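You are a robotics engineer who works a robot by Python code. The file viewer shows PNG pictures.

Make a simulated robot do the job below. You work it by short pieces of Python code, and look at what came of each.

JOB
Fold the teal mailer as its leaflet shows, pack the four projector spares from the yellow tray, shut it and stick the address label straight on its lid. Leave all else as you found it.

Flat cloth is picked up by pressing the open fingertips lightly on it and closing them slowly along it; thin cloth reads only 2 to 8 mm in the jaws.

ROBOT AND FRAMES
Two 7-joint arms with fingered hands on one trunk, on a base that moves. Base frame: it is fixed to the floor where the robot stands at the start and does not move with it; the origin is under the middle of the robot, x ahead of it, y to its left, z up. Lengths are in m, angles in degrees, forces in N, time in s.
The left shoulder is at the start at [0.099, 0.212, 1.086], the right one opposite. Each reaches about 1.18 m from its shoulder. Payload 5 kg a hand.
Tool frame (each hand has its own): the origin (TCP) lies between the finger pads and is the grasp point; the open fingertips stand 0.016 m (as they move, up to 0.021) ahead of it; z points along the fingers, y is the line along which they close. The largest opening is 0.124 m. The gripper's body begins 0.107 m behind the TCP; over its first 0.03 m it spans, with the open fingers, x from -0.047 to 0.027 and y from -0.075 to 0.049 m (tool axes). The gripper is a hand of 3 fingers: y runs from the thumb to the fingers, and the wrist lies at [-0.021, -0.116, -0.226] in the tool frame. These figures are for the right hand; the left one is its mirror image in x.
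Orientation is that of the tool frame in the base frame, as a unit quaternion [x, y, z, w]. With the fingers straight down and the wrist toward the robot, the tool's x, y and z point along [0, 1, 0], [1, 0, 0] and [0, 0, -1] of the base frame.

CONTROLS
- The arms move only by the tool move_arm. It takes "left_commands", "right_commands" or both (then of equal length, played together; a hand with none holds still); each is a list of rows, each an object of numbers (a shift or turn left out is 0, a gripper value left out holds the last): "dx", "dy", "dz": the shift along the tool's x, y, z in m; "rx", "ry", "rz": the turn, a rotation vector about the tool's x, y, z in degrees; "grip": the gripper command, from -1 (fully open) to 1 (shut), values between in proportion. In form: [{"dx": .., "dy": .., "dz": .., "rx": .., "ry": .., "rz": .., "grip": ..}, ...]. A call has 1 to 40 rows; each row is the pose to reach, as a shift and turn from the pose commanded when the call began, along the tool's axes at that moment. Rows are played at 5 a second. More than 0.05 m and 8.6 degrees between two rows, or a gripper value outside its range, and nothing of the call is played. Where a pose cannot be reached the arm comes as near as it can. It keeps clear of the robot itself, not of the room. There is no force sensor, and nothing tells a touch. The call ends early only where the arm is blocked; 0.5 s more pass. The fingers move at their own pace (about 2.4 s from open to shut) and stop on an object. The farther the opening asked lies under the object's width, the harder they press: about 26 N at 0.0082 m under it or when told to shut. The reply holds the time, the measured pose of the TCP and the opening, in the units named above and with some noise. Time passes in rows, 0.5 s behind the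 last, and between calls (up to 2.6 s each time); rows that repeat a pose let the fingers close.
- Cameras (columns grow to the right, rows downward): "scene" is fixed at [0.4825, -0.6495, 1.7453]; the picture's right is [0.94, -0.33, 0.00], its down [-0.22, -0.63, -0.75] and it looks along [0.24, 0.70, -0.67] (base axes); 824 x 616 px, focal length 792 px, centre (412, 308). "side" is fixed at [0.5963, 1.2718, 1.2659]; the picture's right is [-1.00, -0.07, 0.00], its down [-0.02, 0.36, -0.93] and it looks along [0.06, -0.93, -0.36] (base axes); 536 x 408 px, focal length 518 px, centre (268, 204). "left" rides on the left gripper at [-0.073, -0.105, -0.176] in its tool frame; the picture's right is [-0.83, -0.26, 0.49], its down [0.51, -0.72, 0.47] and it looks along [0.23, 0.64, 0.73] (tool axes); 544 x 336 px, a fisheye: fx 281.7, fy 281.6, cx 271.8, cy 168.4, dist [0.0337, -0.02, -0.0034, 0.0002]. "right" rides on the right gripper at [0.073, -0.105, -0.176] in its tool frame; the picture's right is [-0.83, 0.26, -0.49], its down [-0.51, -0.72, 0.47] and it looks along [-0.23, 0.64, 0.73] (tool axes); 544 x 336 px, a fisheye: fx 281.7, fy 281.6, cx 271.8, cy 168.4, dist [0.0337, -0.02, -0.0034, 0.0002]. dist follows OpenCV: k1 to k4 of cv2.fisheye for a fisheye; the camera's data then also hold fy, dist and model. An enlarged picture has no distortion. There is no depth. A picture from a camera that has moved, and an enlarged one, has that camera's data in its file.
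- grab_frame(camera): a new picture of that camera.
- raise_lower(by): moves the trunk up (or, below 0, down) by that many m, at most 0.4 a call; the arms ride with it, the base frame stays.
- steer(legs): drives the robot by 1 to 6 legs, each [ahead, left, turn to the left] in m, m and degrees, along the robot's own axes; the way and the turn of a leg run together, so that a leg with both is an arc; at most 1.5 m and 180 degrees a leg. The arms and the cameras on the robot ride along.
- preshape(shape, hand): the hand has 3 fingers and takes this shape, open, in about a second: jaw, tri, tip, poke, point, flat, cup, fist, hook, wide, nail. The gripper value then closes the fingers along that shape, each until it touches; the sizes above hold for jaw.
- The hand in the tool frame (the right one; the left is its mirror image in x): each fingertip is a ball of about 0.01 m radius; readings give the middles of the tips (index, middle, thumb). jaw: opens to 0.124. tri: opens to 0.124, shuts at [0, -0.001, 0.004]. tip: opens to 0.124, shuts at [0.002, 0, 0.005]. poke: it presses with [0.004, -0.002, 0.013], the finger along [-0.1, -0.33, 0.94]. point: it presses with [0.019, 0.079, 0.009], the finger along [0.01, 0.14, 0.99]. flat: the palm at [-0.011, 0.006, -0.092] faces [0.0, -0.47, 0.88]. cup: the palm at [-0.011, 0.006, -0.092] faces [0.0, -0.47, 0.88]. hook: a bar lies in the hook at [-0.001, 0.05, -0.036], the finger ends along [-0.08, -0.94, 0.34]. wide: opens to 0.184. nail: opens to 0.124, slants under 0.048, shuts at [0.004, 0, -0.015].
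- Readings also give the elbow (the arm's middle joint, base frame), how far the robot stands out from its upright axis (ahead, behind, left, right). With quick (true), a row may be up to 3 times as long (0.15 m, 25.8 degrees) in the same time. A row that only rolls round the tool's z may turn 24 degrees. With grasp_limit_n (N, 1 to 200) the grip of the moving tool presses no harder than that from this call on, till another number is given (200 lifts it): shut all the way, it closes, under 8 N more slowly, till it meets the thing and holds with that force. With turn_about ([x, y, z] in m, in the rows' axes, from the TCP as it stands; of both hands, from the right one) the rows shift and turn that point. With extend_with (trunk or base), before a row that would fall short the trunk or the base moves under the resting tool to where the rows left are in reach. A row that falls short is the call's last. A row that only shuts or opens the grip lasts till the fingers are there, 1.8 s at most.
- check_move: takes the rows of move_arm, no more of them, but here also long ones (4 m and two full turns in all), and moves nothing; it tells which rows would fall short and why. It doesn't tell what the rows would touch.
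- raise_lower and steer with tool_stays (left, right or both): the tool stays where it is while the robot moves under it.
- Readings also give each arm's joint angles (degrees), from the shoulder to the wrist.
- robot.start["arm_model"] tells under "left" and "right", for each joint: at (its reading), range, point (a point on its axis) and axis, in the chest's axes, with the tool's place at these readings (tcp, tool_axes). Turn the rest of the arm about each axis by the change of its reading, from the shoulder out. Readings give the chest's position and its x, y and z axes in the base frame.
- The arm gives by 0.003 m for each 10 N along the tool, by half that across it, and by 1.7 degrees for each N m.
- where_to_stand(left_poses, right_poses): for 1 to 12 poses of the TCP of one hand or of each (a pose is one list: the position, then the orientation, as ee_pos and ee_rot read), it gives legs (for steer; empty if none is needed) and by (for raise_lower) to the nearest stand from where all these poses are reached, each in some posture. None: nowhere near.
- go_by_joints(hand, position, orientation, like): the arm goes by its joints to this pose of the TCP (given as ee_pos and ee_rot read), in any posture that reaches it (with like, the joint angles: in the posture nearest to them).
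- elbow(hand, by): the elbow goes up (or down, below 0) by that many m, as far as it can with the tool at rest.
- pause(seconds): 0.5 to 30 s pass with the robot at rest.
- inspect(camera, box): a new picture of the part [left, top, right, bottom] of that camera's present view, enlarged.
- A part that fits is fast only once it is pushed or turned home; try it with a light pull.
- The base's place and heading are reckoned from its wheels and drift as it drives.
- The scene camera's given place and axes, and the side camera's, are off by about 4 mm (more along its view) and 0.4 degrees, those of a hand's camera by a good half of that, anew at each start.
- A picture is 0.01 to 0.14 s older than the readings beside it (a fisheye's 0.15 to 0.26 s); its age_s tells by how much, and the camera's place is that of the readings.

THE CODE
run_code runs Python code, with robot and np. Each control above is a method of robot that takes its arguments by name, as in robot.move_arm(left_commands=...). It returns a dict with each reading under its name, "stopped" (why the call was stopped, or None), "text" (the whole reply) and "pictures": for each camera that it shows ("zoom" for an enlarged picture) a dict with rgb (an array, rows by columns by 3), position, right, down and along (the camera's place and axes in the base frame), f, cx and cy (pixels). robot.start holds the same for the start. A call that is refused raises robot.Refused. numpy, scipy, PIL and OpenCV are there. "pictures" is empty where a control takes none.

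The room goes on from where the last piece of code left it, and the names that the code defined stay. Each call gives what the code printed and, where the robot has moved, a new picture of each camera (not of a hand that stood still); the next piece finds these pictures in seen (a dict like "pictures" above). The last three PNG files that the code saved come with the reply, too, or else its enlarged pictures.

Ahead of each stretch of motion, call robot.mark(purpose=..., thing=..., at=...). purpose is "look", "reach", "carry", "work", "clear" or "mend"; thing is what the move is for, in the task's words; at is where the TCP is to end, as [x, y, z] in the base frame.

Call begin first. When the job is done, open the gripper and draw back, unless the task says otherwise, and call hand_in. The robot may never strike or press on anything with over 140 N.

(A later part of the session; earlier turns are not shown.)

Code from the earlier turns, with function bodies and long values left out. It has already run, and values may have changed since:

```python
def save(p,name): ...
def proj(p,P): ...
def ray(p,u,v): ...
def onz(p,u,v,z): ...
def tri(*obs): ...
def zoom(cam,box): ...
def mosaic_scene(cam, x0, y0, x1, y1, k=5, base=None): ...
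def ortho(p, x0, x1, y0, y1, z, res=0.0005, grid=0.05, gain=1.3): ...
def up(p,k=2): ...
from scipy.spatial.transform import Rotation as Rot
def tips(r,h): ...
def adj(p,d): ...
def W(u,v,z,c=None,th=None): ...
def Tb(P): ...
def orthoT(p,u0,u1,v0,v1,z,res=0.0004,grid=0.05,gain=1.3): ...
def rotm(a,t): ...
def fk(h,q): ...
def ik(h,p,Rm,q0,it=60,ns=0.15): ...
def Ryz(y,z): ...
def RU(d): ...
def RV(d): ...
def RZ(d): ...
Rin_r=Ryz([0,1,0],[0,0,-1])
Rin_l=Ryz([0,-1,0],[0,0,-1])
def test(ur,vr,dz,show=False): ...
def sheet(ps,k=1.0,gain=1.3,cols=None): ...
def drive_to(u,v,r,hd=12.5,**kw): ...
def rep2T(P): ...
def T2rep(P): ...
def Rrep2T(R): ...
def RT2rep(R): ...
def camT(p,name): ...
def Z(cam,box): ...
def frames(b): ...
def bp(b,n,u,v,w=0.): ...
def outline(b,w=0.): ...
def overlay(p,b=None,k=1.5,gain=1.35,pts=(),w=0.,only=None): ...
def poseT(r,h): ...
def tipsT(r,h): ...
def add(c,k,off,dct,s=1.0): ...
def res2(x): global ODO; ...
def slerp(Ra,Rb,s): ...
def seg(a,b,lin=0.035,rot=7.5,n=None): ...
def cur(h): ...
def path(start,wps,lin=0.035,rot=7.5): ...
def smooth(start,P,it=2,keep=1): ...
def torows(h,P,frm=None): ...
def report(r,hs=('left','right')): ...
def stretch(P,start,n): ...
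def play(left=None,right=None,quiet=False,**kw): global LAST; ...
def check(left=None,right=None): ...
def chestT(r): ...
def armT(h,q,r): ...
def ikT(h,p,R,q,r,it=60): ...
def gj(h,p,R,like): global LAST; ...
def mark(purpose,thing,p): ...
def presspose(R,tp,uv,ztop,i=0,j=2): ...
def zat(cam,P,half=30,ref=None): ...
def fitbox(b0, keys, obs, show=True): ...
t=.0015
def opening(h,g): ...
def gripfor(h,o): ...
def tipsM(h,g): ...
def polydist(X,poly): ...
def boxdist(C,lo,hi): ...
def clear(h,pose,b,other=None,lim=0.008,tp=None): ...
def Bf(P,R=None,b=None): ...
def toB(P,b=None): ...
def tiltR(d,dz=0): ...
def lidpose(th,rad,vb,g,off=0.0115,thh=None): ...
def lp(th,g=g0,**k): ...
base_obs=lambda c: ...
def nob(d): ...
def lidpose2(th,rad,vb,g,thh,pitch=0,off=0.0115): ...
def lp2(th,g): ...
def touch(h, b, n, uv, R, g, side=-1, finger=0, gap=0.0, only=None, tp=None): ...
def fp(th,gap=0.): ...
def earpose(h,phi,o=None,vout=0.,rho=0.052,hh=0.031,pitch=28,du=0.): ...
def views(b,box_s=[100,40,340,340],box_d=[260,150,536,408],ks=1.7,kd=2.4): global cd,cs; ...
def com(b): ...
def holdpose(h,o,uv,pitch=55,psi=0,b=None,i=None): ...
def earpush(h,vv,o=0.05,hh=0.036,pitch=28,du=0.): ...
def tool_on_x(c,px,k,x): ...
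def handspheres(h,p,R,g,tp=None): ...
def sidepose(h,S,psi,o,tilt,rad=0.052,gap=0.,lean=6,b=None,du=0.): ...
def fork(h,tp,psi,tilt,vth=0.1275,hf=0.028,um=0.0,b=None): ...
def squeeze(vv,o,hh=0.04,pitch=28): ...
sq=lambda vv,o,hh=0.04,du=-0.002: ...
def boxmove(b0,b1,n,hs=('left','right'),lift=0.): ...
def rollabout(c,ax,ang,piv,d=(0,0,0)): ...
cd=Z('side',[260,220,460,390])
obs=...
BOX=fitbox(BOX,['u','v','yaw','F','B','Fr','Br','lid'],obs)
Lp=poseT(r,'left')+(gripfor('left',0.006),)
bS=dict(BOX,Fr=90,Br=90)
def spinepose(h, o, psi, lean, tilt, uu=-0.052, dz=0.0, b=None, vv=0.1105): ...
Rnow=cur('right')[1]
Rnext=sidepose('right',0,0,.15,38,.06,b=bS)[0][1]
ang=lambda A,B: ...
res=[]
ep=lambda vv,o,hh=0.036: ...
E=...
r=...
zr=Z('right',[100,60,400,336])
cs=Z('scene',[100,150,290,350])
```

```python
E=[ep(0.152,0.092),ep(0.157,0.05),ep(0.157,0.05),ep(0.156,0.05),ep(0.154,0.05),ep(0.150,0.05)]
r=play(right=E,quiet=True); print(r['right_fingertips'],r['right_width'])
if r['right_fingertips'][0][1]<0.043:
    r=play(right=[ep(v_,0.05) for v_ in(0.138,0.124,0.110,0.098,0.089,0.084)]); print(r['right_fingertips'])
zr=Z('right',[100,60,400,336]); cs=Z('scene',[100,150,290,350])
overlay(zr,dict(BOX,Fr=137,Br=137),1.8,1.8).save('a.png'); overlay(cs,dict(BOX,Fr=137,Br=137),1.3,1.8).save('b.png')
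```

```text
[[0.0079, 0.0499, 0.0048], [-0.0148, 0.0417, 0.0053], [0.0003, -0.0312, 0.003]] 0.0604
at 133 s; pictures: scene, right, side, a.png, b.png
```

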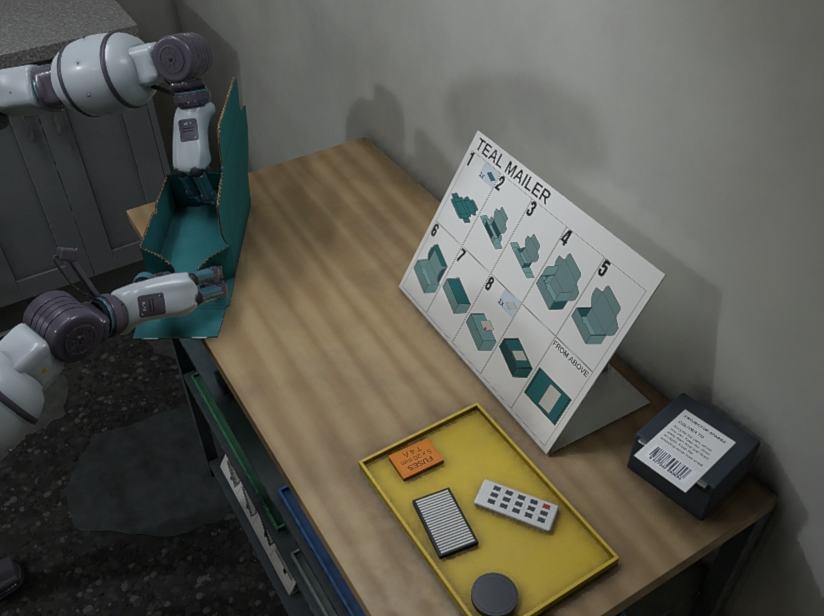

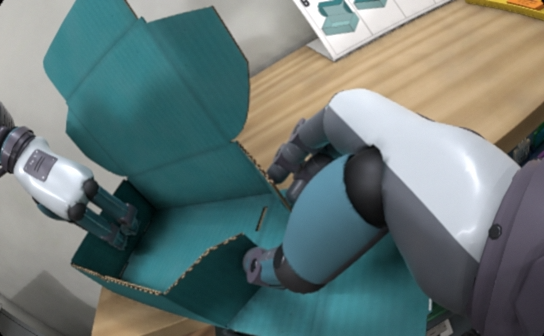

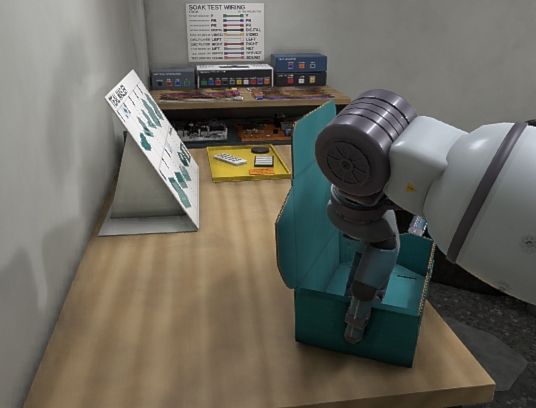

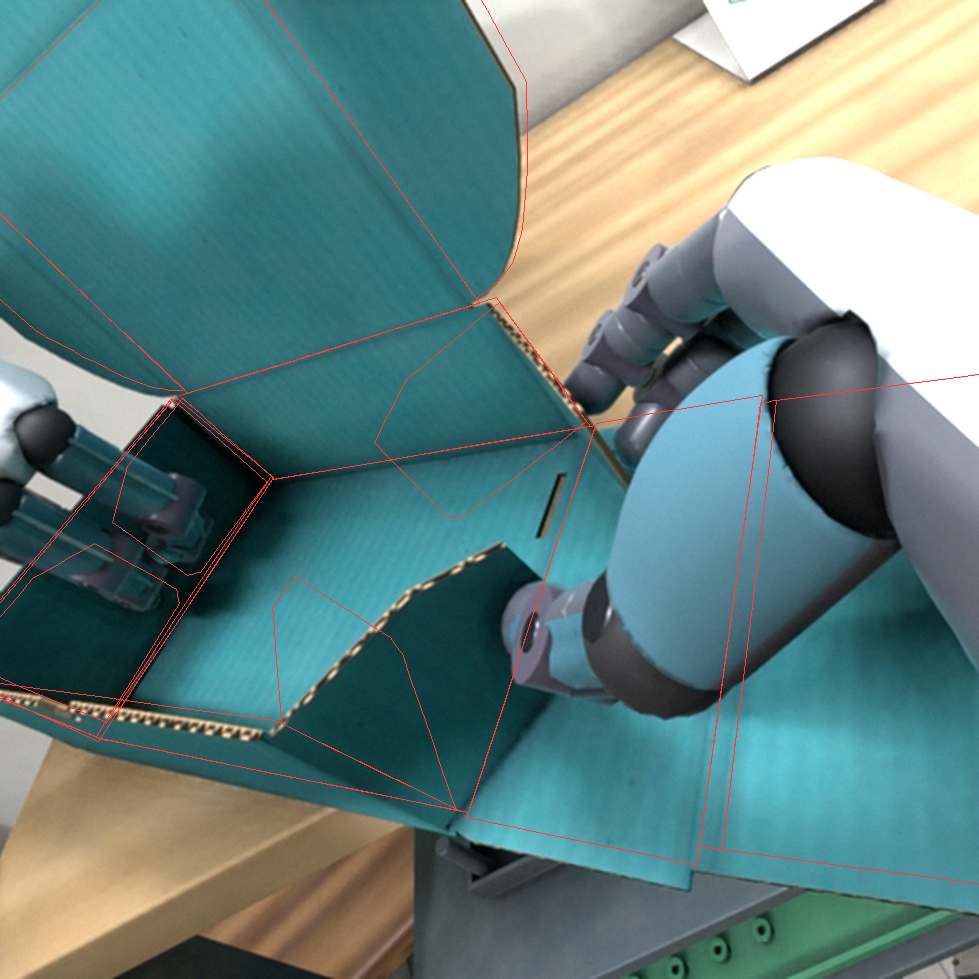

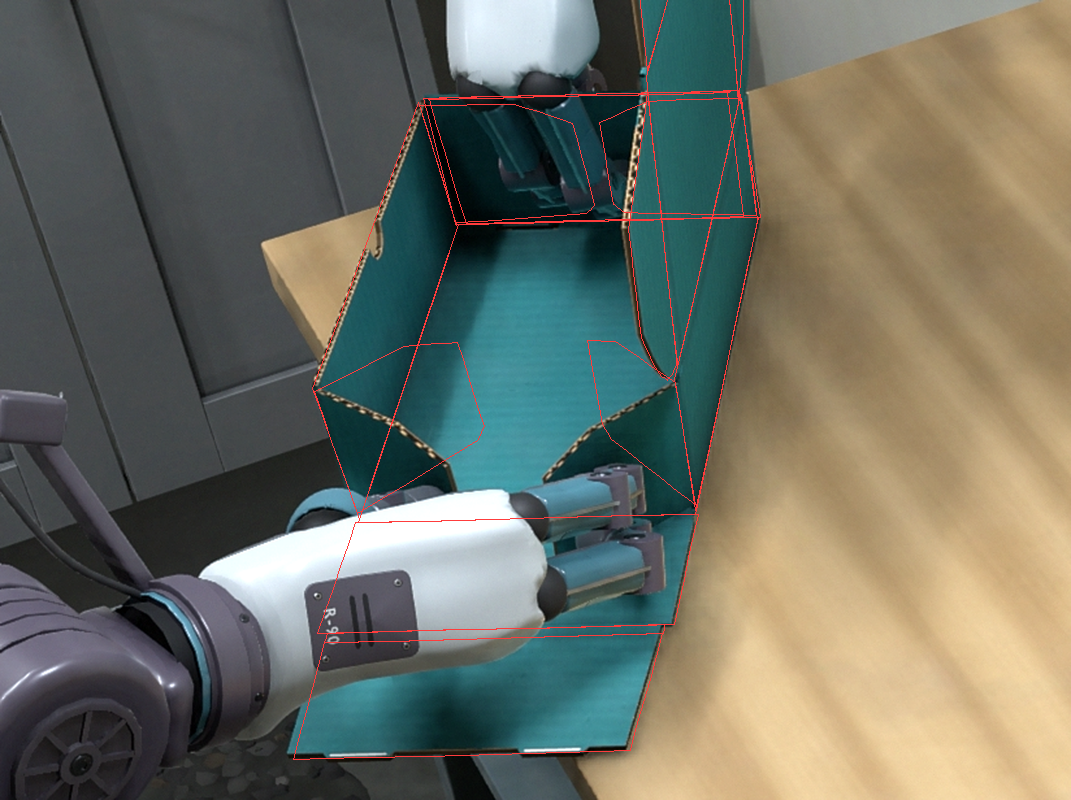

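```python
tpR=np.array(r['right_fingertips'])
ep2=lambda vv,du: earpush('right',vv,0.05,0.036,28,du)
E=[ep2(v_,du) for v_,du in[(0.138,-0.005),(0.125,-0.009),(0.113,-0.011),(0.102,-0.011),(0.093,-0.011),(0.087,-0.011)]]
print(clear('right',E[-1],dict(BOX,Fr=140,Br=140,u=BOX['u']-0.002),tp=tpR,lim=0.005))
r=play(right=E); print(r['right_fingertips'])
zr=Z('right',[100,60,400,336]); cs=Z('scene',[100,150,290,350])
overlay(zr,dict(BOX,Fr=137,Br=137),1.8,1.8).save('a.png'); overlay(cs,dict(BOX,Fr=137,Br=137),1.3,1.8).save('b.png')
```

```text
{'thumbnail-Fr': -1, 'thumbtip-Fr': -1, 'thumb-Fr': 3, 'indextip-Br': -3, 'indexnail-Br': 0, 'index-Br': 1}
left at [-0.004   0.2337  0.8891] err mm [-1.   1.9  8.3] deg [-0.3 -0.3 -0.2] w 0.0128 q [71, 24, -48, 84, 70, -95, -76]
right at [-0.1115  0.0566  0.8885] err mm [ 1.  -0.  -1.1] deg [ 0.  -0.3  0. ] w 0.0496 q [12, 16, -9, 124, 18, -44, 70]
t 134.8 chest [-0.71   0.148  1.312]
[[0.0077, 0.0403, 0.0054], [-0.0166, 0.0332, 0.0049], [0.0002, -0.0268, 0.0022]]
at 135 s; pictures: scene, right, side, a.png, b.png
```

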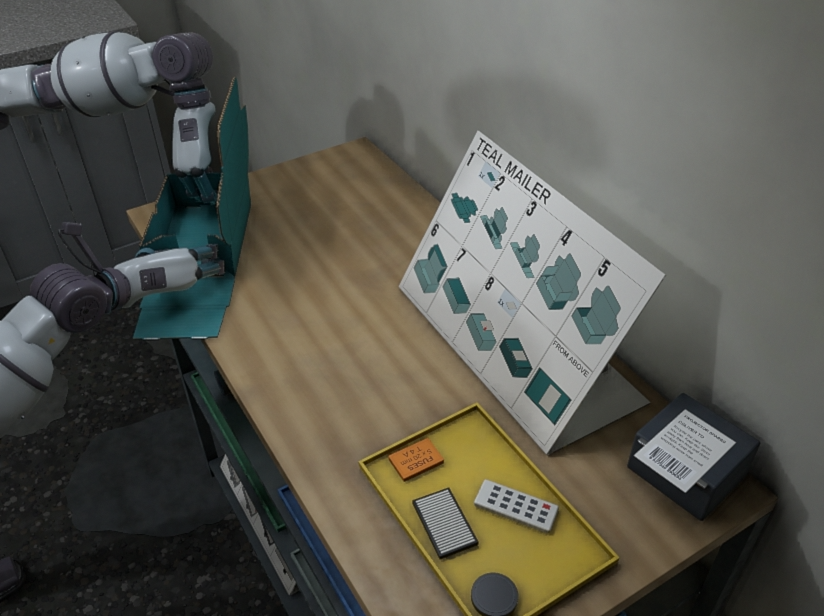

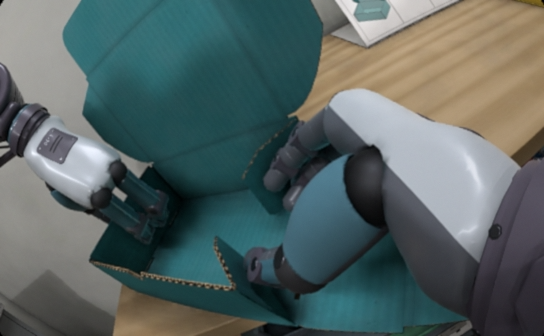

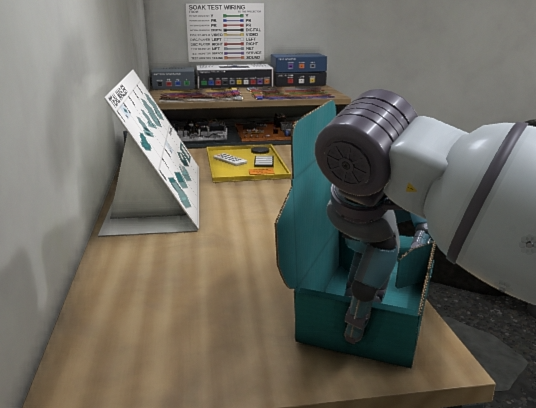

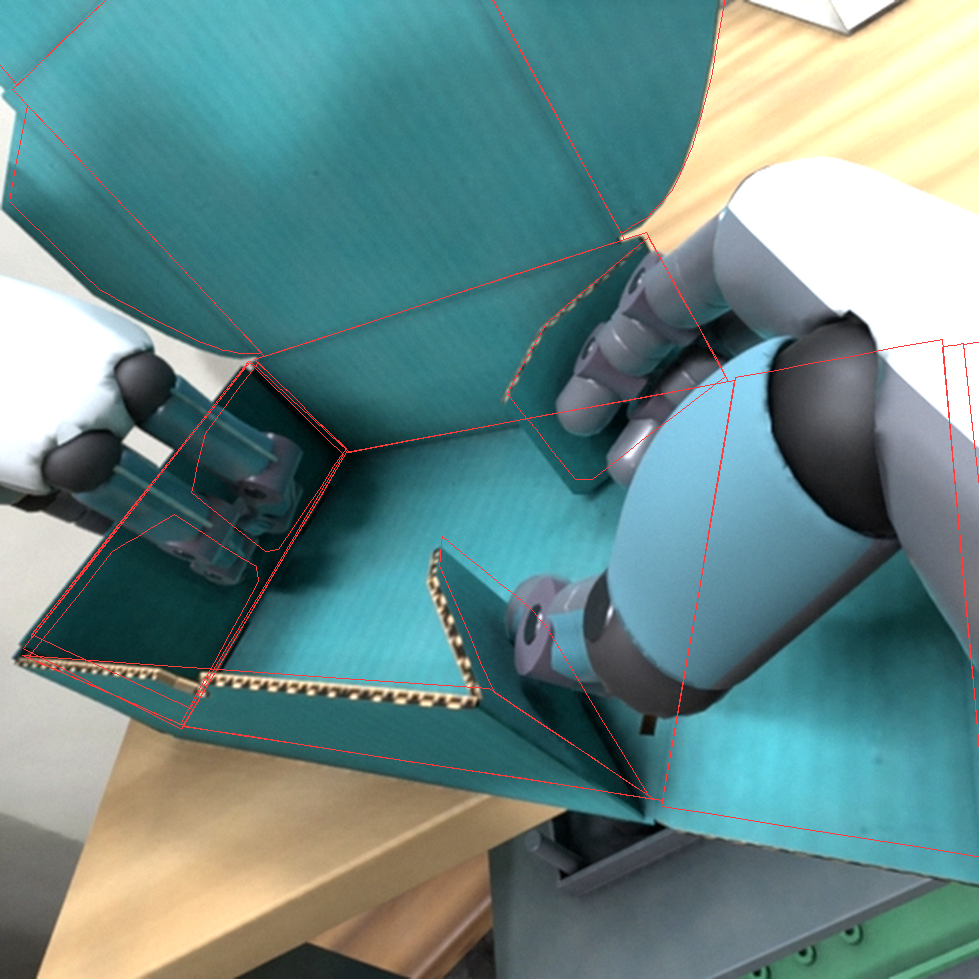

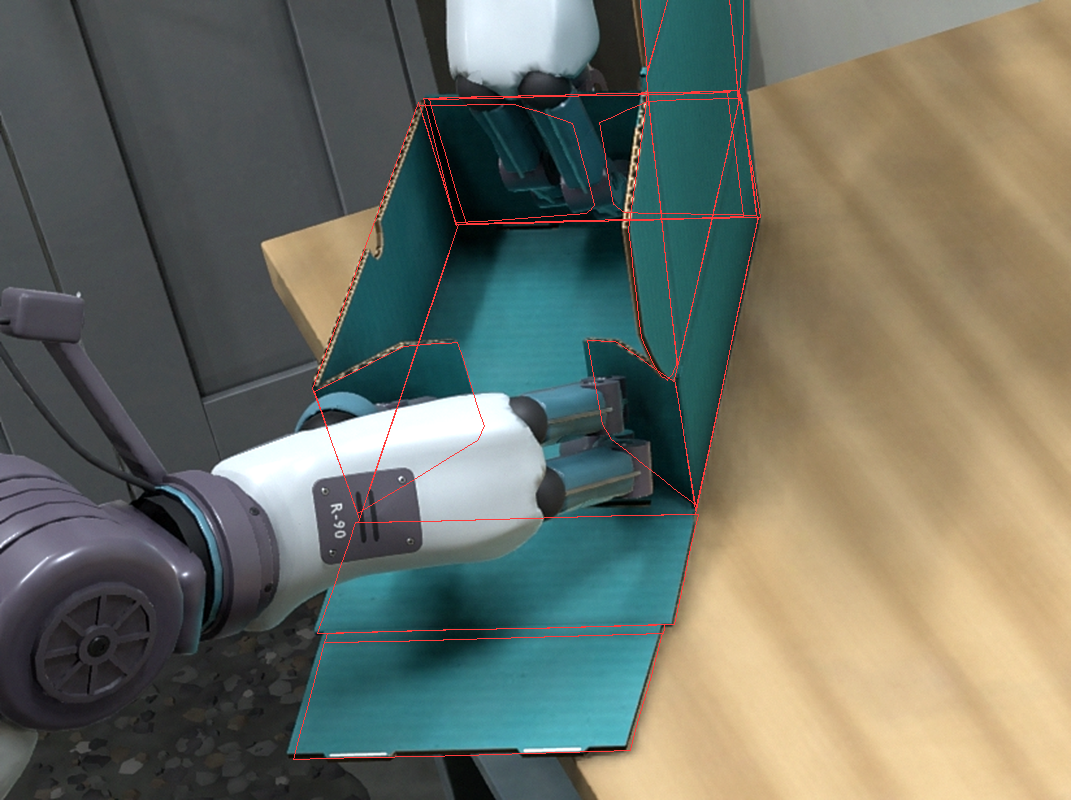

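```python
zl=Z('left',[150,0,400,290]); zr2=Z('right',[70,140,220,310])
sheet([overlay(zl,BOX,1.7,1.9),overlay(zr2,BOX,1.7,2.2)]).save('a.png')
```

```text
at 135 s; pictures: a.png
```

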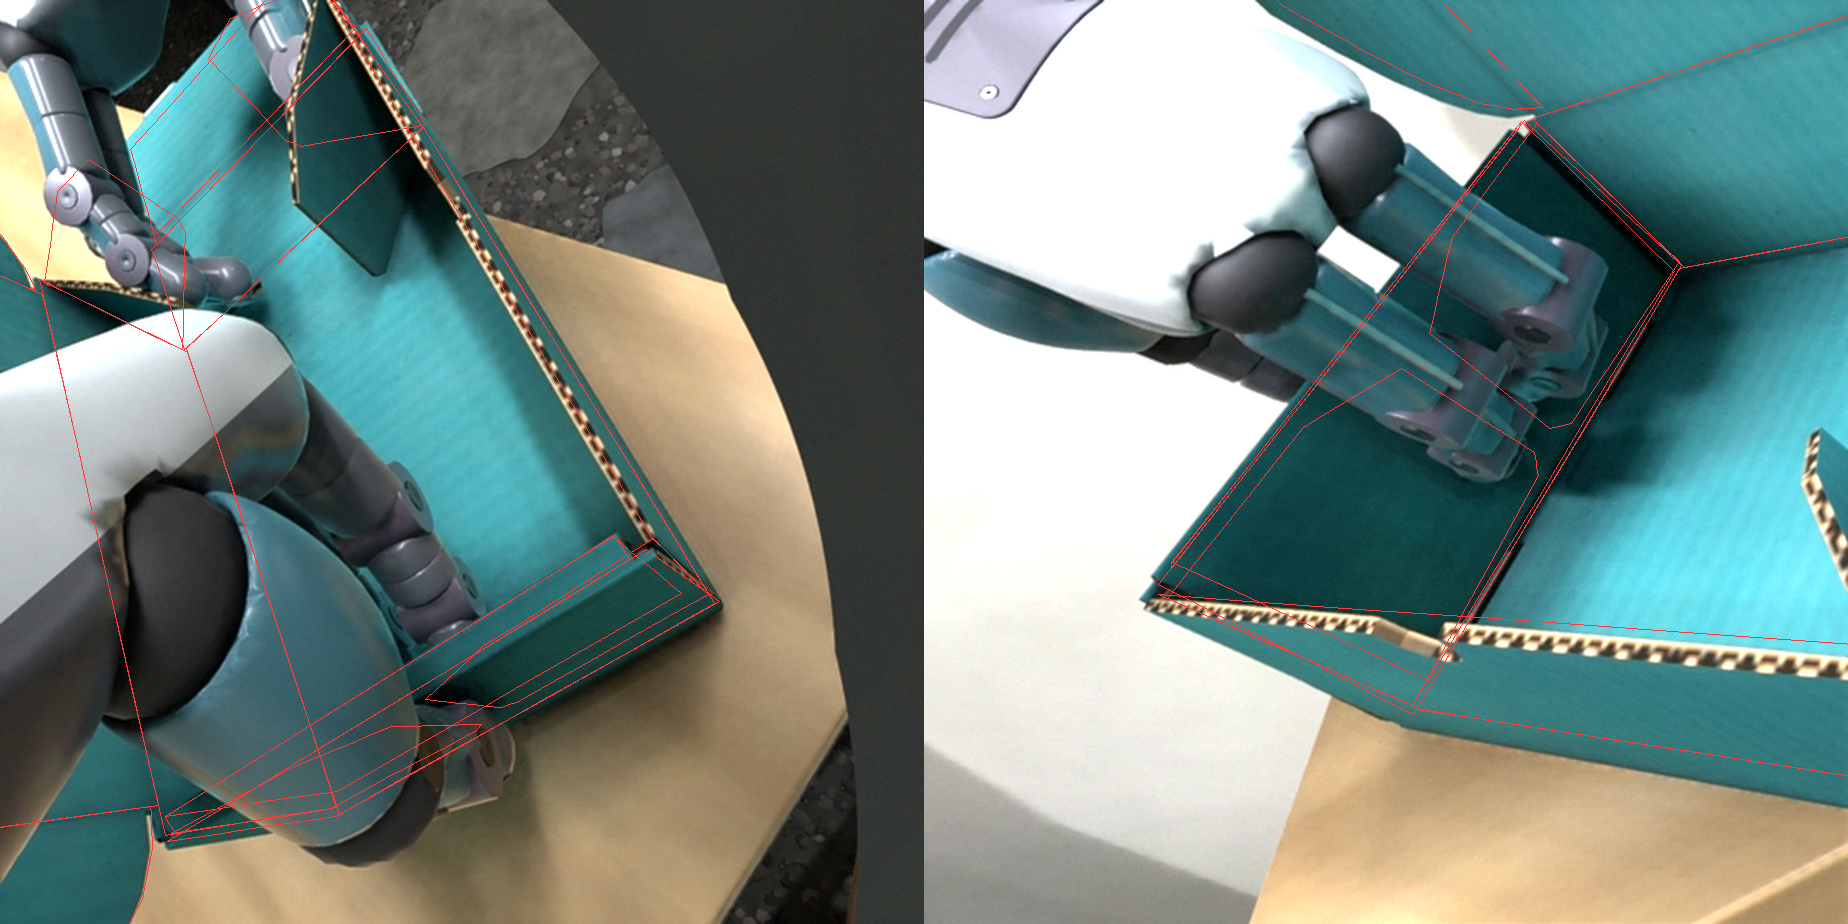

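```python
bS=dict(BOX,Fr=90,Br=90); Lp=poseT(r,'left')+(gripfor('left',0.006),)
res=[]
for o in(0.05,0.07,0.09):
 for psi in(-15,0,15,30,45):
  for lean in(20,26,32,38):
   for tilt in(0,10,20,30):
    ps,w,i=spinepose('right',o,psi,lean,tilt,uu=-0.057,b=bS,vv=0.109); cl=clear('right',ps,bS,Lp,lim=0.005); nm=('index','middle')[i]
    bad={k:v for k,v in cl.items() if not(k.startswith(nm+'tip') and 'OTHER' not in k) and not('OTHER' in k and v>=-8)}
    res.append((len(bad),round(-ps[1][2,2],2)*-1,round(ang(Rnow,ps[1])+ang(ps[1],Rnext)),o,psi,lean,tilt,nm,cl))
res.sort(key=lambda x:x[:3])
for x in res[:16]: print(x)
```

```text
(0, np.float64(-0.81), 138, 0.09, 45, 20, 30, 'index', {'indextip-Sl': 4, 'indextip-Pl': 0, 'indextip-Il': 0, 'middle-OTHER': -8, 'middletip-OTHER': -5, 'middlenail-OTHER': -1})
(0, np.float64(-0.8), 149, 0.07, 0, 32, 20, 'index', {'indextip-Sl': 4, 'indextip-Pl': 0, 'indextip-Il': 0, 'middle-OTHER': -4, 'middlenail-OTHER': -1, 'middletip-OTHER': -1})
(0, np.float64(-0.8), 149, 0.09, 0, 32, 20, 'index', {'indextip-Sl': 4, 'indextip-Pl': 0, 'indextip-Il': 0, 'middle-OTHER': -5, 'middlenail-OTHER': -1, 'middletip-OTHER': -1})
(0, np.float64(-0.8), 157, 0.09, -15, 32, 20, 'index', {'indextip-Sl': 4, 'indextip-Pl': 0, 'indextip-Il': 0, 'middle-OTHER': -8, 'middlenail-OTHER': -4, 'middletip-OTHER': -4})
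(0, np.float64(-0.78), 146, 0.09, 45, 26, 30, 'index', {'indextip-Sl': 4, 'indextip-Pl': 0, 'indextip-Il': 0, 'middle-OTHER': -3, 'middletip-OTHER': -3, 'middlenail-OTHER': 0})
(0, np.float64(-0.74), 158, 0.07, 0, 38, 20, 'index', {'indextip-Sl': 4, 'indextip-Pl': 0, 'indextip-Il': 0, 'middle-OTHER': -2, 'middletip-OTHER': -1, 'middlenail-OTHER': 0})
(0, np.float64(-0.74), 158, 0.09, 0, 38, 20, 'index', {'indextip-Sl': 4, 'indextip-Pl': 0, 'indextip-Il': 0, 'middle-OTHER': -2, 'middletip-OTHER': -1, 'middlenail-OTHER': -1})
(0, np.float64(-0.74), 166, 0.07, -15, 38, 20, 'index', {'indextip-Sl': 4, 'indextip-Pl': 0, 'indextip-Il': 0, 'thumbtip-OTHER': -4, 'middletip-OTHER': -4, 'middlenail-OTHER': -4, 'middle-OTHER': -2, 'thumbnail-OTHER': 3})
(0, np.float64(-0.74), 166, 0.09, -15, 38, 20, 'index', {'indextip-Sl': 4, 'indextip-Pl': 0, 'indextip-Il': 0, 'middletip-OTHER': -4, 'middlenail-OTHER': -4, 'middle-OTHER': -2})
(0, np.float64(-0.73), 144, 0.05, 0, 32, 30, 'index', {'indextip-Sl': 4, 'indextip-Pl': 0, 'indextip-Il': 0, 'thumbtip-OTHER': -6, 'middle-OTHER': -4, 'middlenail-OTHER': -1, 'middletip-OTHER': -1, 'thumbnail-OTHER': 5})
(0, np.float64(-0.73), 144, 0.07, 0, 32, 30, 'index', {'indextip-Sl': 4, 'indextip-Pl': 0, 'indextip-Il': 0, 'middle-OTHER': -5, 'middlenail-OTHER': -1, 'middletip-OTHER': -1})
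(0, np.float64(-0.73), 144, 0.09, 0, 32, 30, 'index', {'indextip-Sl': 4, 'indextip-Pl': 0, 'indextip-Il': 0, 'middle-OTHER': -6, 'middlenail-OTHER': -1, 'middletip-OTHER': -1})
(0, np.float64(-0.73), 155, 0.09, 45, 32, 30, 'index', {'indextip-Sl': 4, 'indextip-Pl': 0, 'indextip-Il': 0, 'middletip-OTHER': -1, 'middle-OTHER': 0, 'middlenail-OTHER': 2})
(0, np.float64(-0.68), 154, 0.07, 0, 38, 30, 'index', {'indextip-Sl': 4, 'indextip-Pl': 0, 'indextip-Il': 0, 'middlenail-OTHER': -1, 'middletip-OTHER': -1, 'middle-OTHER': 0})
(0, np.float64(-0.68), 154, 0.09, 0, 38, 30, 'index', {'indextip-Sl': 4, 'indextip-Pl': 0, 'indextip-Il': 0, 'middlenail-OTHER': -2, 'middle-OTHER': -1, 'middletip-OTHER': -1})
(0, np.float64(-0.68), 163, 0.09, -15, 38, 30, 'index', {'indextip-Sl': 4, 'indextip-Pl': 0, 'indextip-Il': 0, 'middle-OTHER': -6, 'middlenail-OTHER': -4, 'middletip-OTHER': -4, 'thumbtip-OTHER': 2})
at 135 s; pictures: none, as the robot has not moved
```

```python
SP=lambda dz: spinepose('right',0.07,0,32,20,uu=-0.057,dz=dz,b=bS,vv=0.109)[0]
c=cur('right'); s2=SP(0.012); print(toB(c[0]).round(3),toB(s2[0]).round(3))
WR=[(Bf([-0.012,-0.105,0.06]),slerp(c[1],s2[1],0.05),gripfor('right',0.055),0.025),(Bf([-0.025,-0.10,0.11]),slerp(c[1],s2[1],0.25),gripfor('right',0.07)),(Bf([-0.06,-0.02,0.125]),slerp(c[1],s2[1],0.65),s2[2]),(s2[0]+Bf([-0.008,-0.02,0.018])-Bf([0,0,0]),s2[1],s2[2]),s2+(0.015,)]
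PR=smooth(c,path(c,WR),it=1); print(len(PR))
for ps in PR: print(toB(ps[0]).round(3),clear('right',ps,dict(bS,Fr=135,Br=135),Lp,lim=0.006))
check(right=PR+[SP(-0.01)])
```

```text
[-0.011 -0.093  0.038] [-0.044  0.066  0.095]
21
[-0.012 -0.099  0.049] {'thumb-F': 3, 'thumbtip-Fr': -3, 'thumbnail-Fr': -2, 'thumb-Fr': 1, 'indexnail-Br': 5}
[-0.013 -0.103  0.06 ] {'thumb-F': 4, 'thumbnail-Fr': -2, 'thumbtip-Fr': -1, 'thumb-Fr': 4}
[-0.015 -0.104  0.072] {'thumb-F': 5, 'thumbtip-Fr': -1, 'thumbnail-Fr': -1, 'thumb-Fr': 5}
[-0.018 -0.102  0.085] {'thumbtip-Fr': -2, 'thumbnail-Fr': -1}
[-0.022 -0.101  0.097] {'thumbnail-Fr': 0, 'thumbtip-Fr': 3}
[-0.025 -0.097  0.107] {'thumbnail-Fr': 5}
[-0.03  -0.089  0.112] {}
[-0.035 -0.077  0.114] {'thumbnail-F': 5}
[-0.04  -0.066  0.116] {'thumbnail-F': 5}
[-0.045 -0.054  0.119] {'thumbnail-F': 5}
[-0.05  -0.043  0.121] {}
[-0.055 -0.031  0.123] {}
[-0.058 -0.02   0.124] {'indexnail-OTHER': -1, 'middlenail-OTHER': 2, 'indextip-OTHER': 3}
[-0.059 -0.009  0.123] {'middlenail-OTHER': -10, 'indexnail-OTHER': -8, 'middletip-OTHER': -5, 'indextip-OTHER': -4, 'middle-OTHER': 0, 'index-OTHER': 3}
[-0.057  0.002  0.121] {'middlenail-OTHER': -19, 'middletip-OTHER': -18, 'middle-OTHER': -12, 'indexnail-OTHER': -12, 'indextip-OTHER': -9, 'index-OTHER': -3}
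[-0.056  0.013  0.119] {'middletip-OTHER': -29, 'middlenail-OTHER': -29, 'middle-OTHER': -19, 'indextip-OTHER': -11, 'indexnail-OTHER': -9, 'index-OTHER': -5}
[-0.055  0.024  0.117] {'middletip-OTHER': -32, 'middle-OTHER': -24, 'middlenail-OTHER': -23, 'indextip-OTHER': -8, 'index-OTHER': -3, 'indexnail-OTHER': -1}
[-0.053  0.035  0.115] {'middletip-OTHER': -24, 'middle-OTHER': -23, 'middlenail-OTHER': -11, 'indextip-OTHER': -1, 'index-OTHER': 0}
[-0.051  0.046  0.111] {'middle-OTHER': -17, 'middletip-OTHER': -16, 'middlenail-OTHER': -2, 'index-OTHER': 5}
[-0.048  0.056  0.104] {'middle-OTHER': -12, 'middletip-OTHER': -7, 'middlenail-OTHER': 1}
[-0.044  0.066  0.095] {'middle-OTHER': -9, 'middletip-OTHER': -6, 'middlenail-OTHER': -5, 'thumbtip-OTHER': 5}
check 22 every row is in reach
right fingertips at the last pose, as now bent (base frame): [[0.475, 0.728, 0.929], [0.493, 0.713, 0.938], [0.473, 0.655, 0.913]]
at 135 s; pictures: scene, side
```

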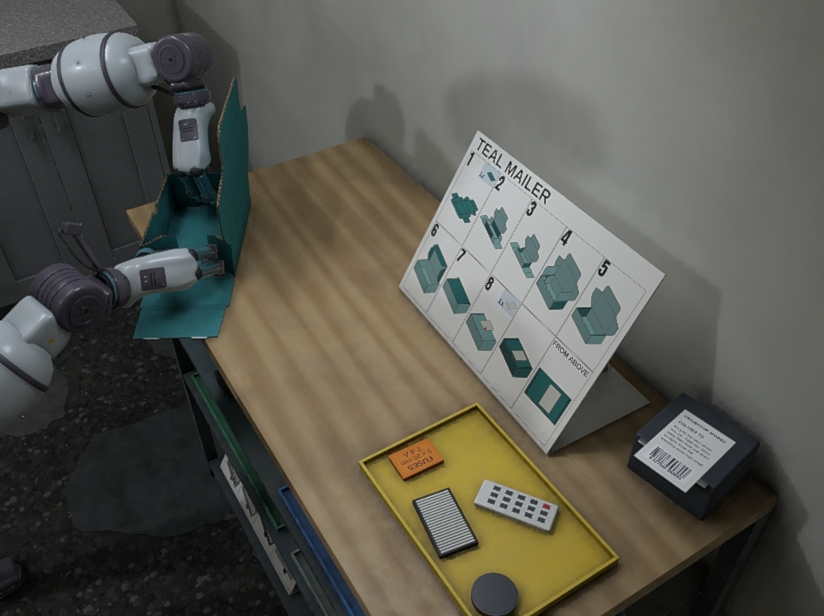

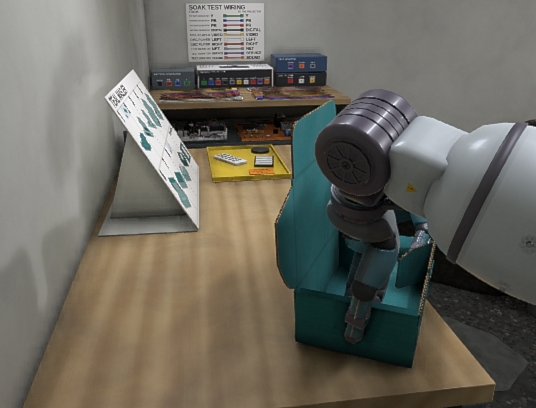

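```python
WR=[(Bf([-0.012,-0.107,0.06]),slerp(c[1],s2[1],0.07),gripfor('right',0.055),0.025),(Bf([-0.025,-0.105,0.112]),slerp(c[1],s2[1],0.27),gripfor('right',0.07)),(Bf([-0.075,-0.02,0.13]),slerp(c[1],s2[1],0.82),s2[2]),(Bf([-0.066,0.055,0.118]),s2[1],s2[2]),(Bf([-0.050,0.066,0.103]),s2[1],s2[2]),SP(0.006)+(0.02,)]
PR=smooth(c,path(c,WR,rot=8.2),it=1); print(len(PR))
for ps in PR[5:]: print(toB(ps[0]).round(3),clear('right',ps,dict(bS,Fr=135,Br=135),Lp,lim=0.006))
check(right=PR+[SP(-0.01)])
```

```text
18
[-0.031 -0.094  0.114] {}
[-0.038 -0.084  0.117] {}
[-0.044 -0.073  0.119] {}
[-0.05  -0.062  0.121] {}
[-0.056 -0.052  0.123] {}
[-0.062 -0.041  0.125] {}
[-0.069 -0.031  0.128] {}
[-0.073 -0.016  0.128] {'middlenail-OTHER': 2, 'middletip-OTHER': 5}
[-0.072  0.005  0.126] {'middlenail-OTHER': -12, 'middletip-OTHER': -9, 'middle-OTHER': 1}
[-0.069  0.03   0.122] {'middletip-OTHER': -13, 'middlenail-OTHER': -9, 'middle-OTHER': -7}
[-0.063  0.051  0.115] {'middletip-OTHER': -9, 'middle-OTHER': -8, 'middlenail-OTHER': 2}
[-0.053  0.063  0.103] {'middle-OTHER': -6, 'middletip-OTHER': -3, 'middlenail-OTHER': -2, 'thumbtip-OTHER': 5}
[-0.044  0.066  0.089] {'indextip-Pl': 6, 'indextip-Il': 6, 'middle-OTHER': -7, 'middletip-OTHER': -4, 'middlenail-OTHER': -1}
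check 19 every row is in reach
right fingertips at the last pose, as now bent (base frame): [[0.475, 0.728, 0.929], [0.493, 0.713, 0.938], [0.473, 0.655, 0.913]]
at 135 s; pictures: scene, side
```

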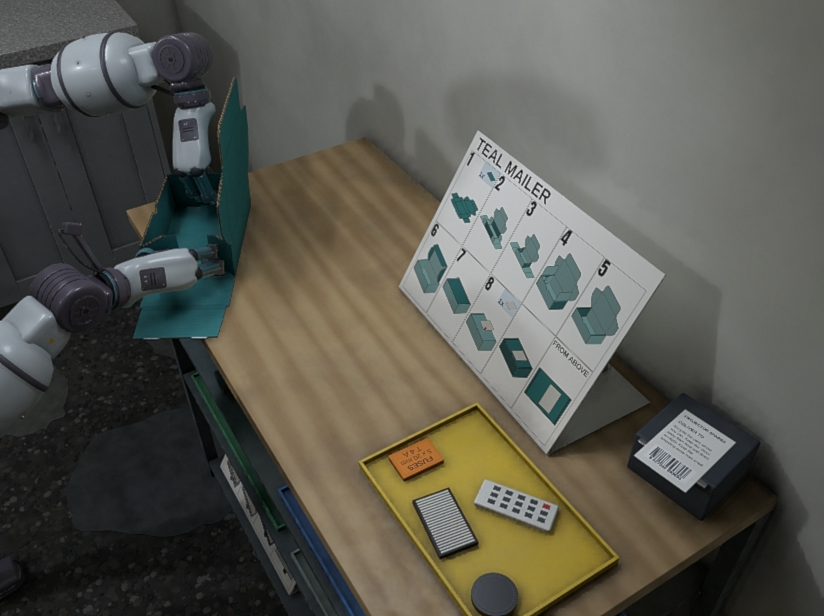

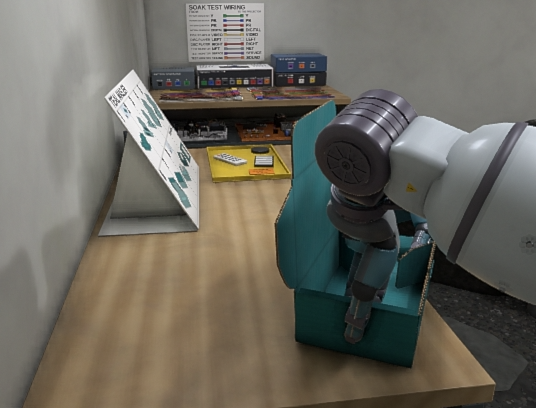

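```python
WR=[(Bf([-0.012,-0.107,0.06]),slerp(c[1],s2[1],0.07),gripfor('right',0.058),0.025),(Bf([-0.025,-0.105,0.112]),slerp(c[1],s2[1],0.27),gripfor('right',0.07)),(Bf([-0.087,-0.02,0.13]),slerp(c[1],s2[1],0.82),s2[2]),(Bf([-0.076,0.055,0.12]),s2[1],s2[2]),(Bf([-0.052,0.066,0.104]),s2[1],s2[2]),SP(0.007)+(0.02,)]
PR=smooth(c,path(c,WR,rot=8.2),it=1); print([x for x in[clear('right',ps,bS,Lp,lim=0.0) for ps in PR[6:]] if x])
mark('reach','left wall spine of the teal mailer',PR[-1][0]); r=play(right=PR); print(r['right_fingertips'],toB(tipsT(r,'right')).round(4))
BOX=bS
zl=Z('left',[270,100,400,230]); zr=Z('right',[180,60,420,300]); cs=Z('scene',[100,150,290,350])
sheet([overlay(zl,BOX,1.7,1.9,pts=tipsT(r,'right')),overlay(zr,BOX,1.7,2.0,pts=tipsT(r,'right'))]).save('a.png'); overlay(cs,BOX,1.2,1.8).save('b.png')
```

```text
[{'middlenail-OTHER': -2}, {'middletip-OTHER': -3, 'middlenail-OTHER': 0}, {'middletip-OTHER': -3, 'middle-OTHER': -1}, {'middle-OTHER': -4, 'middletip-OTHER': -1}, {'middle-OTHER': -7, 'middletip-OTHER': -4, 'middlenail-OTHER': -2}]
left at [-0.005   0.2331  0.8893] err mm [-2.1  1.3  8.5] deg [-0.2  0.2 -0.2] w 0.0128 q [72, 24, -48, 84, 70, -95, -76]
right at [-0.0621  0.2128  0.9418] err mm [0.4 2.1 0.3] deg [ 0.1 -0.2  0.5] w 0.0702 q [61, 34, -59, 118, 23, -50, -4]
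t 139.5 chest [-0.711  0.148  1.312]
[[0.0096, 0.0439, 0.005], [-0.015, 0.046, 0.0051], [-0.0001, -0.046, 0.0023]] [[-0.0588  0.1109  0.0941]
 [-0.0384  0.1131  0.1077]
 [-0.0349  0.0258  0.075 ]]
at 139 s; pictures: scene, right, side, a.png, b.png
```

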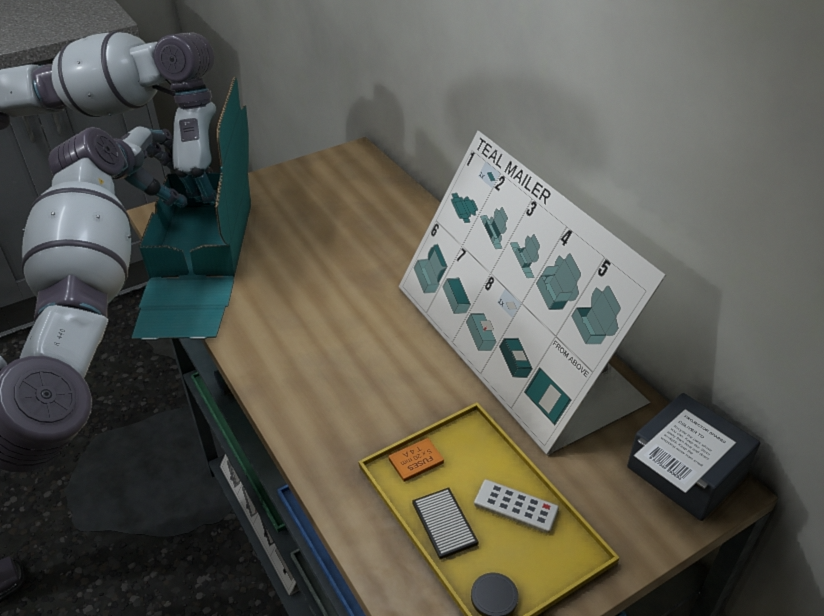

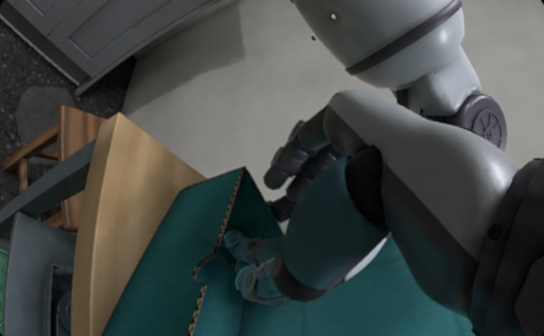

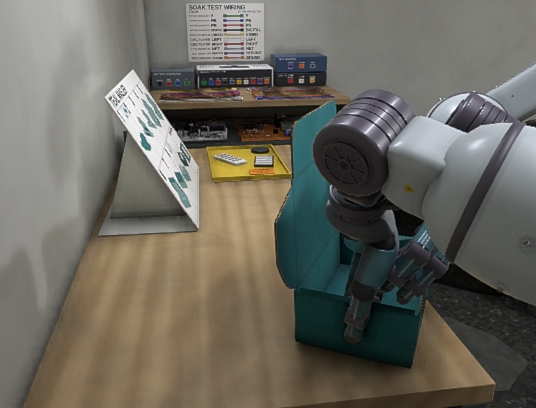

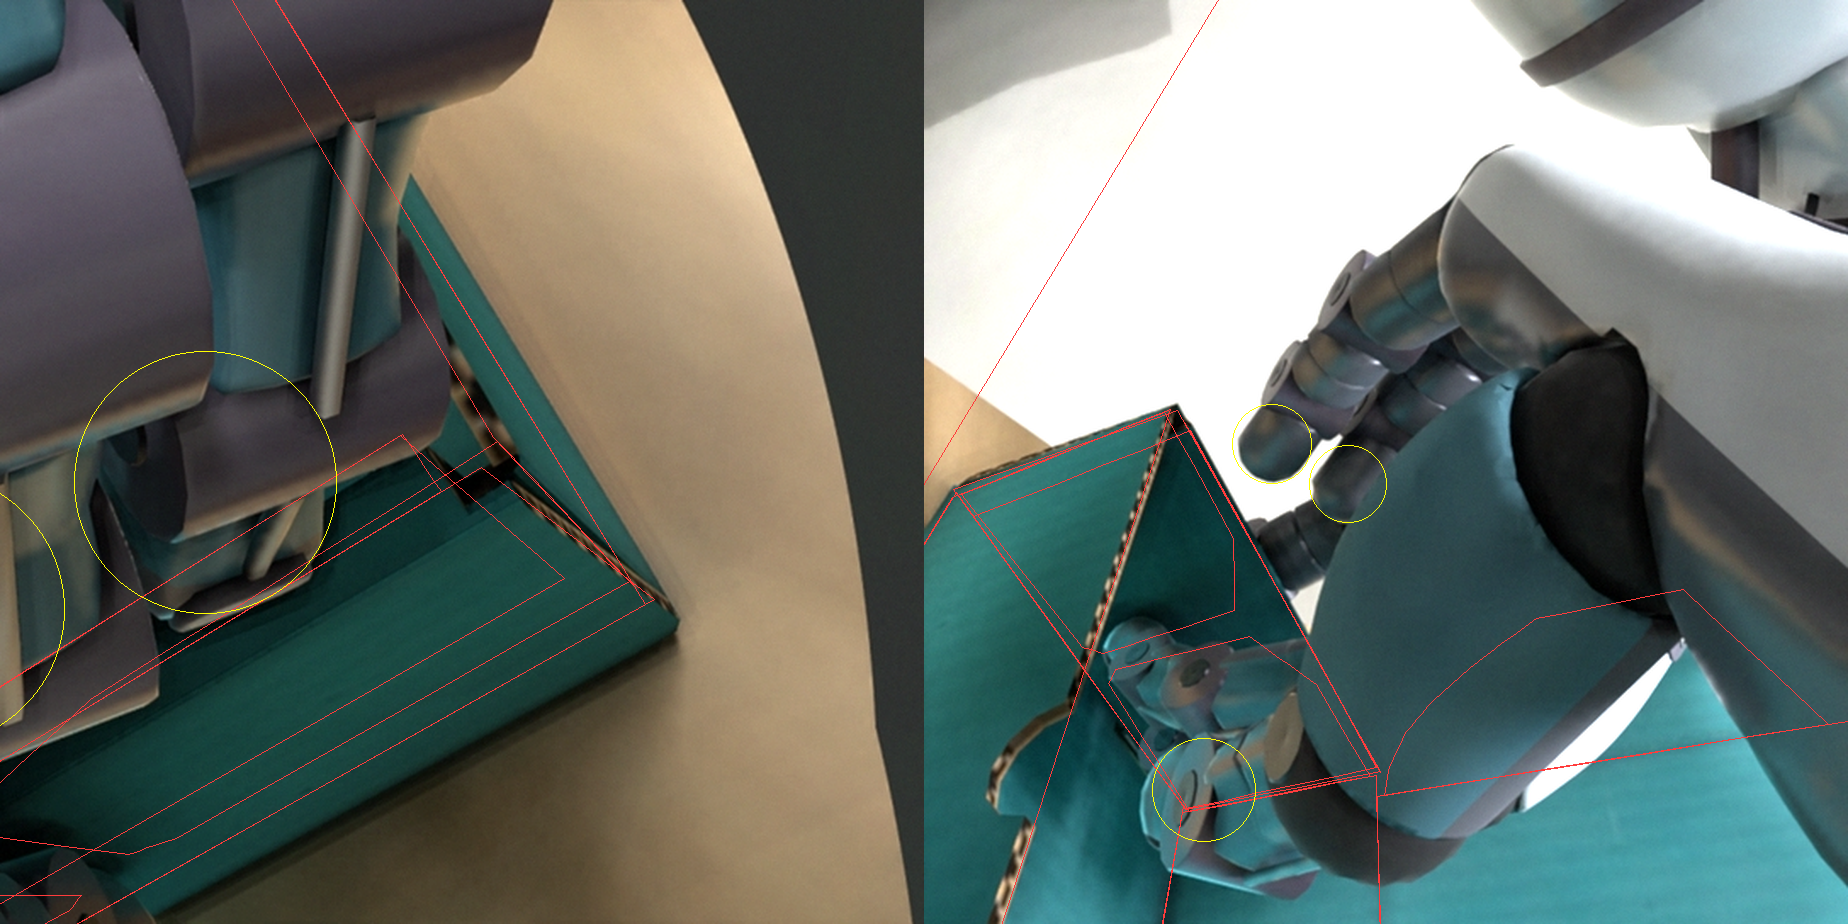

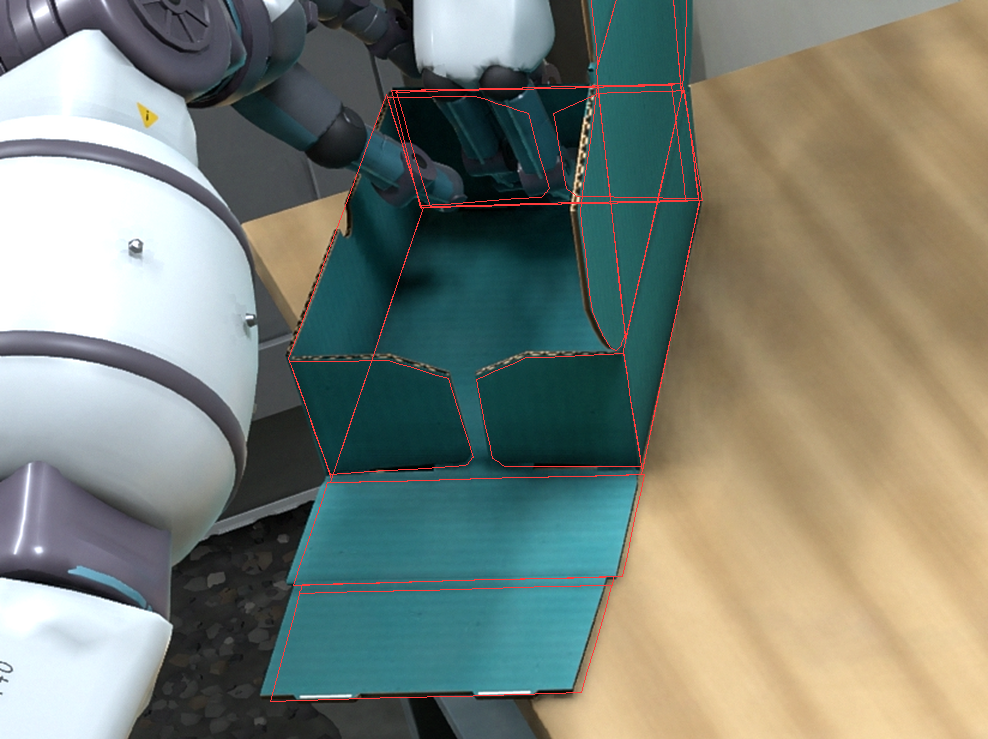

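```python
cL=cur('left')
mark('work','left inner flap of the teal mailer',SP(-0.003)[0])
r=play(left=[(cL[0]+[0,0,0.004],cL[1],1.0)],grasp_limit_n=10,quiet=True); print(r['left_width'],r['left_fingertips'])
SP2=lambda dz: spinepose('right',0.07,0,32,20,uu=-0.056,dz=dz,b=bS,vv=0.1075)[0]
r=play(right=[SP2(dz) for dz in(0.001,-0.003,-0.007,-0.010)],grasp_limit_n=200); print(r['right_fingertips'],toB(tipsT(r,'right')).round(4))
z1=zat('scene',Bf([-0.02,0.108,0.02]),42); z2=zat('right',Bf([-0.02,0.108,0.04]),70); z3=zat('left',Bf([-0.065,0.11,0.074]),35)
overlay(z1,None,1.3,3.0).save('a.png'); sheet([overlay(z2,None,1.5,2.4),overlay(z3,None,1.5,2.4)]).save('b.png')
```

```text
0.0134 [[-0.0077, 0.0118, 0.0028], [0.0155, 0.0118, 0.0033], [-0.0012, -0.0131, 0.0018]]
left at [-0.005   0.233   0.8893] err mm [-2.   1.2  4.5] deg [ 0.  -0.1 -0. ] w 0.0111 q [72, 24, -48, 84, 70, -95, -76]
right at [-0.0631  0.2097  0.929 ] err mm [-0.7  0.8  4.5] deg [ 1.  -0.5  0.3] w 0.0702 q [59, 35, -58, 117, 22, -47, -3]
t 141.4 chest [-0.711  0.148  1.311]
[[0.0069, 0.0465, 0.0043], [-0.015, 0.044, 0.0044], [-0.0001, -0.046, 0.0023]] [[-0.0565  0.1098  0.0848]
 [-0.0374  0.1074  0.0955]
 [-0.0344  0.0228  0.0616]]
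at 141 s; pictures: scene, right, side, a.png, b.png
```

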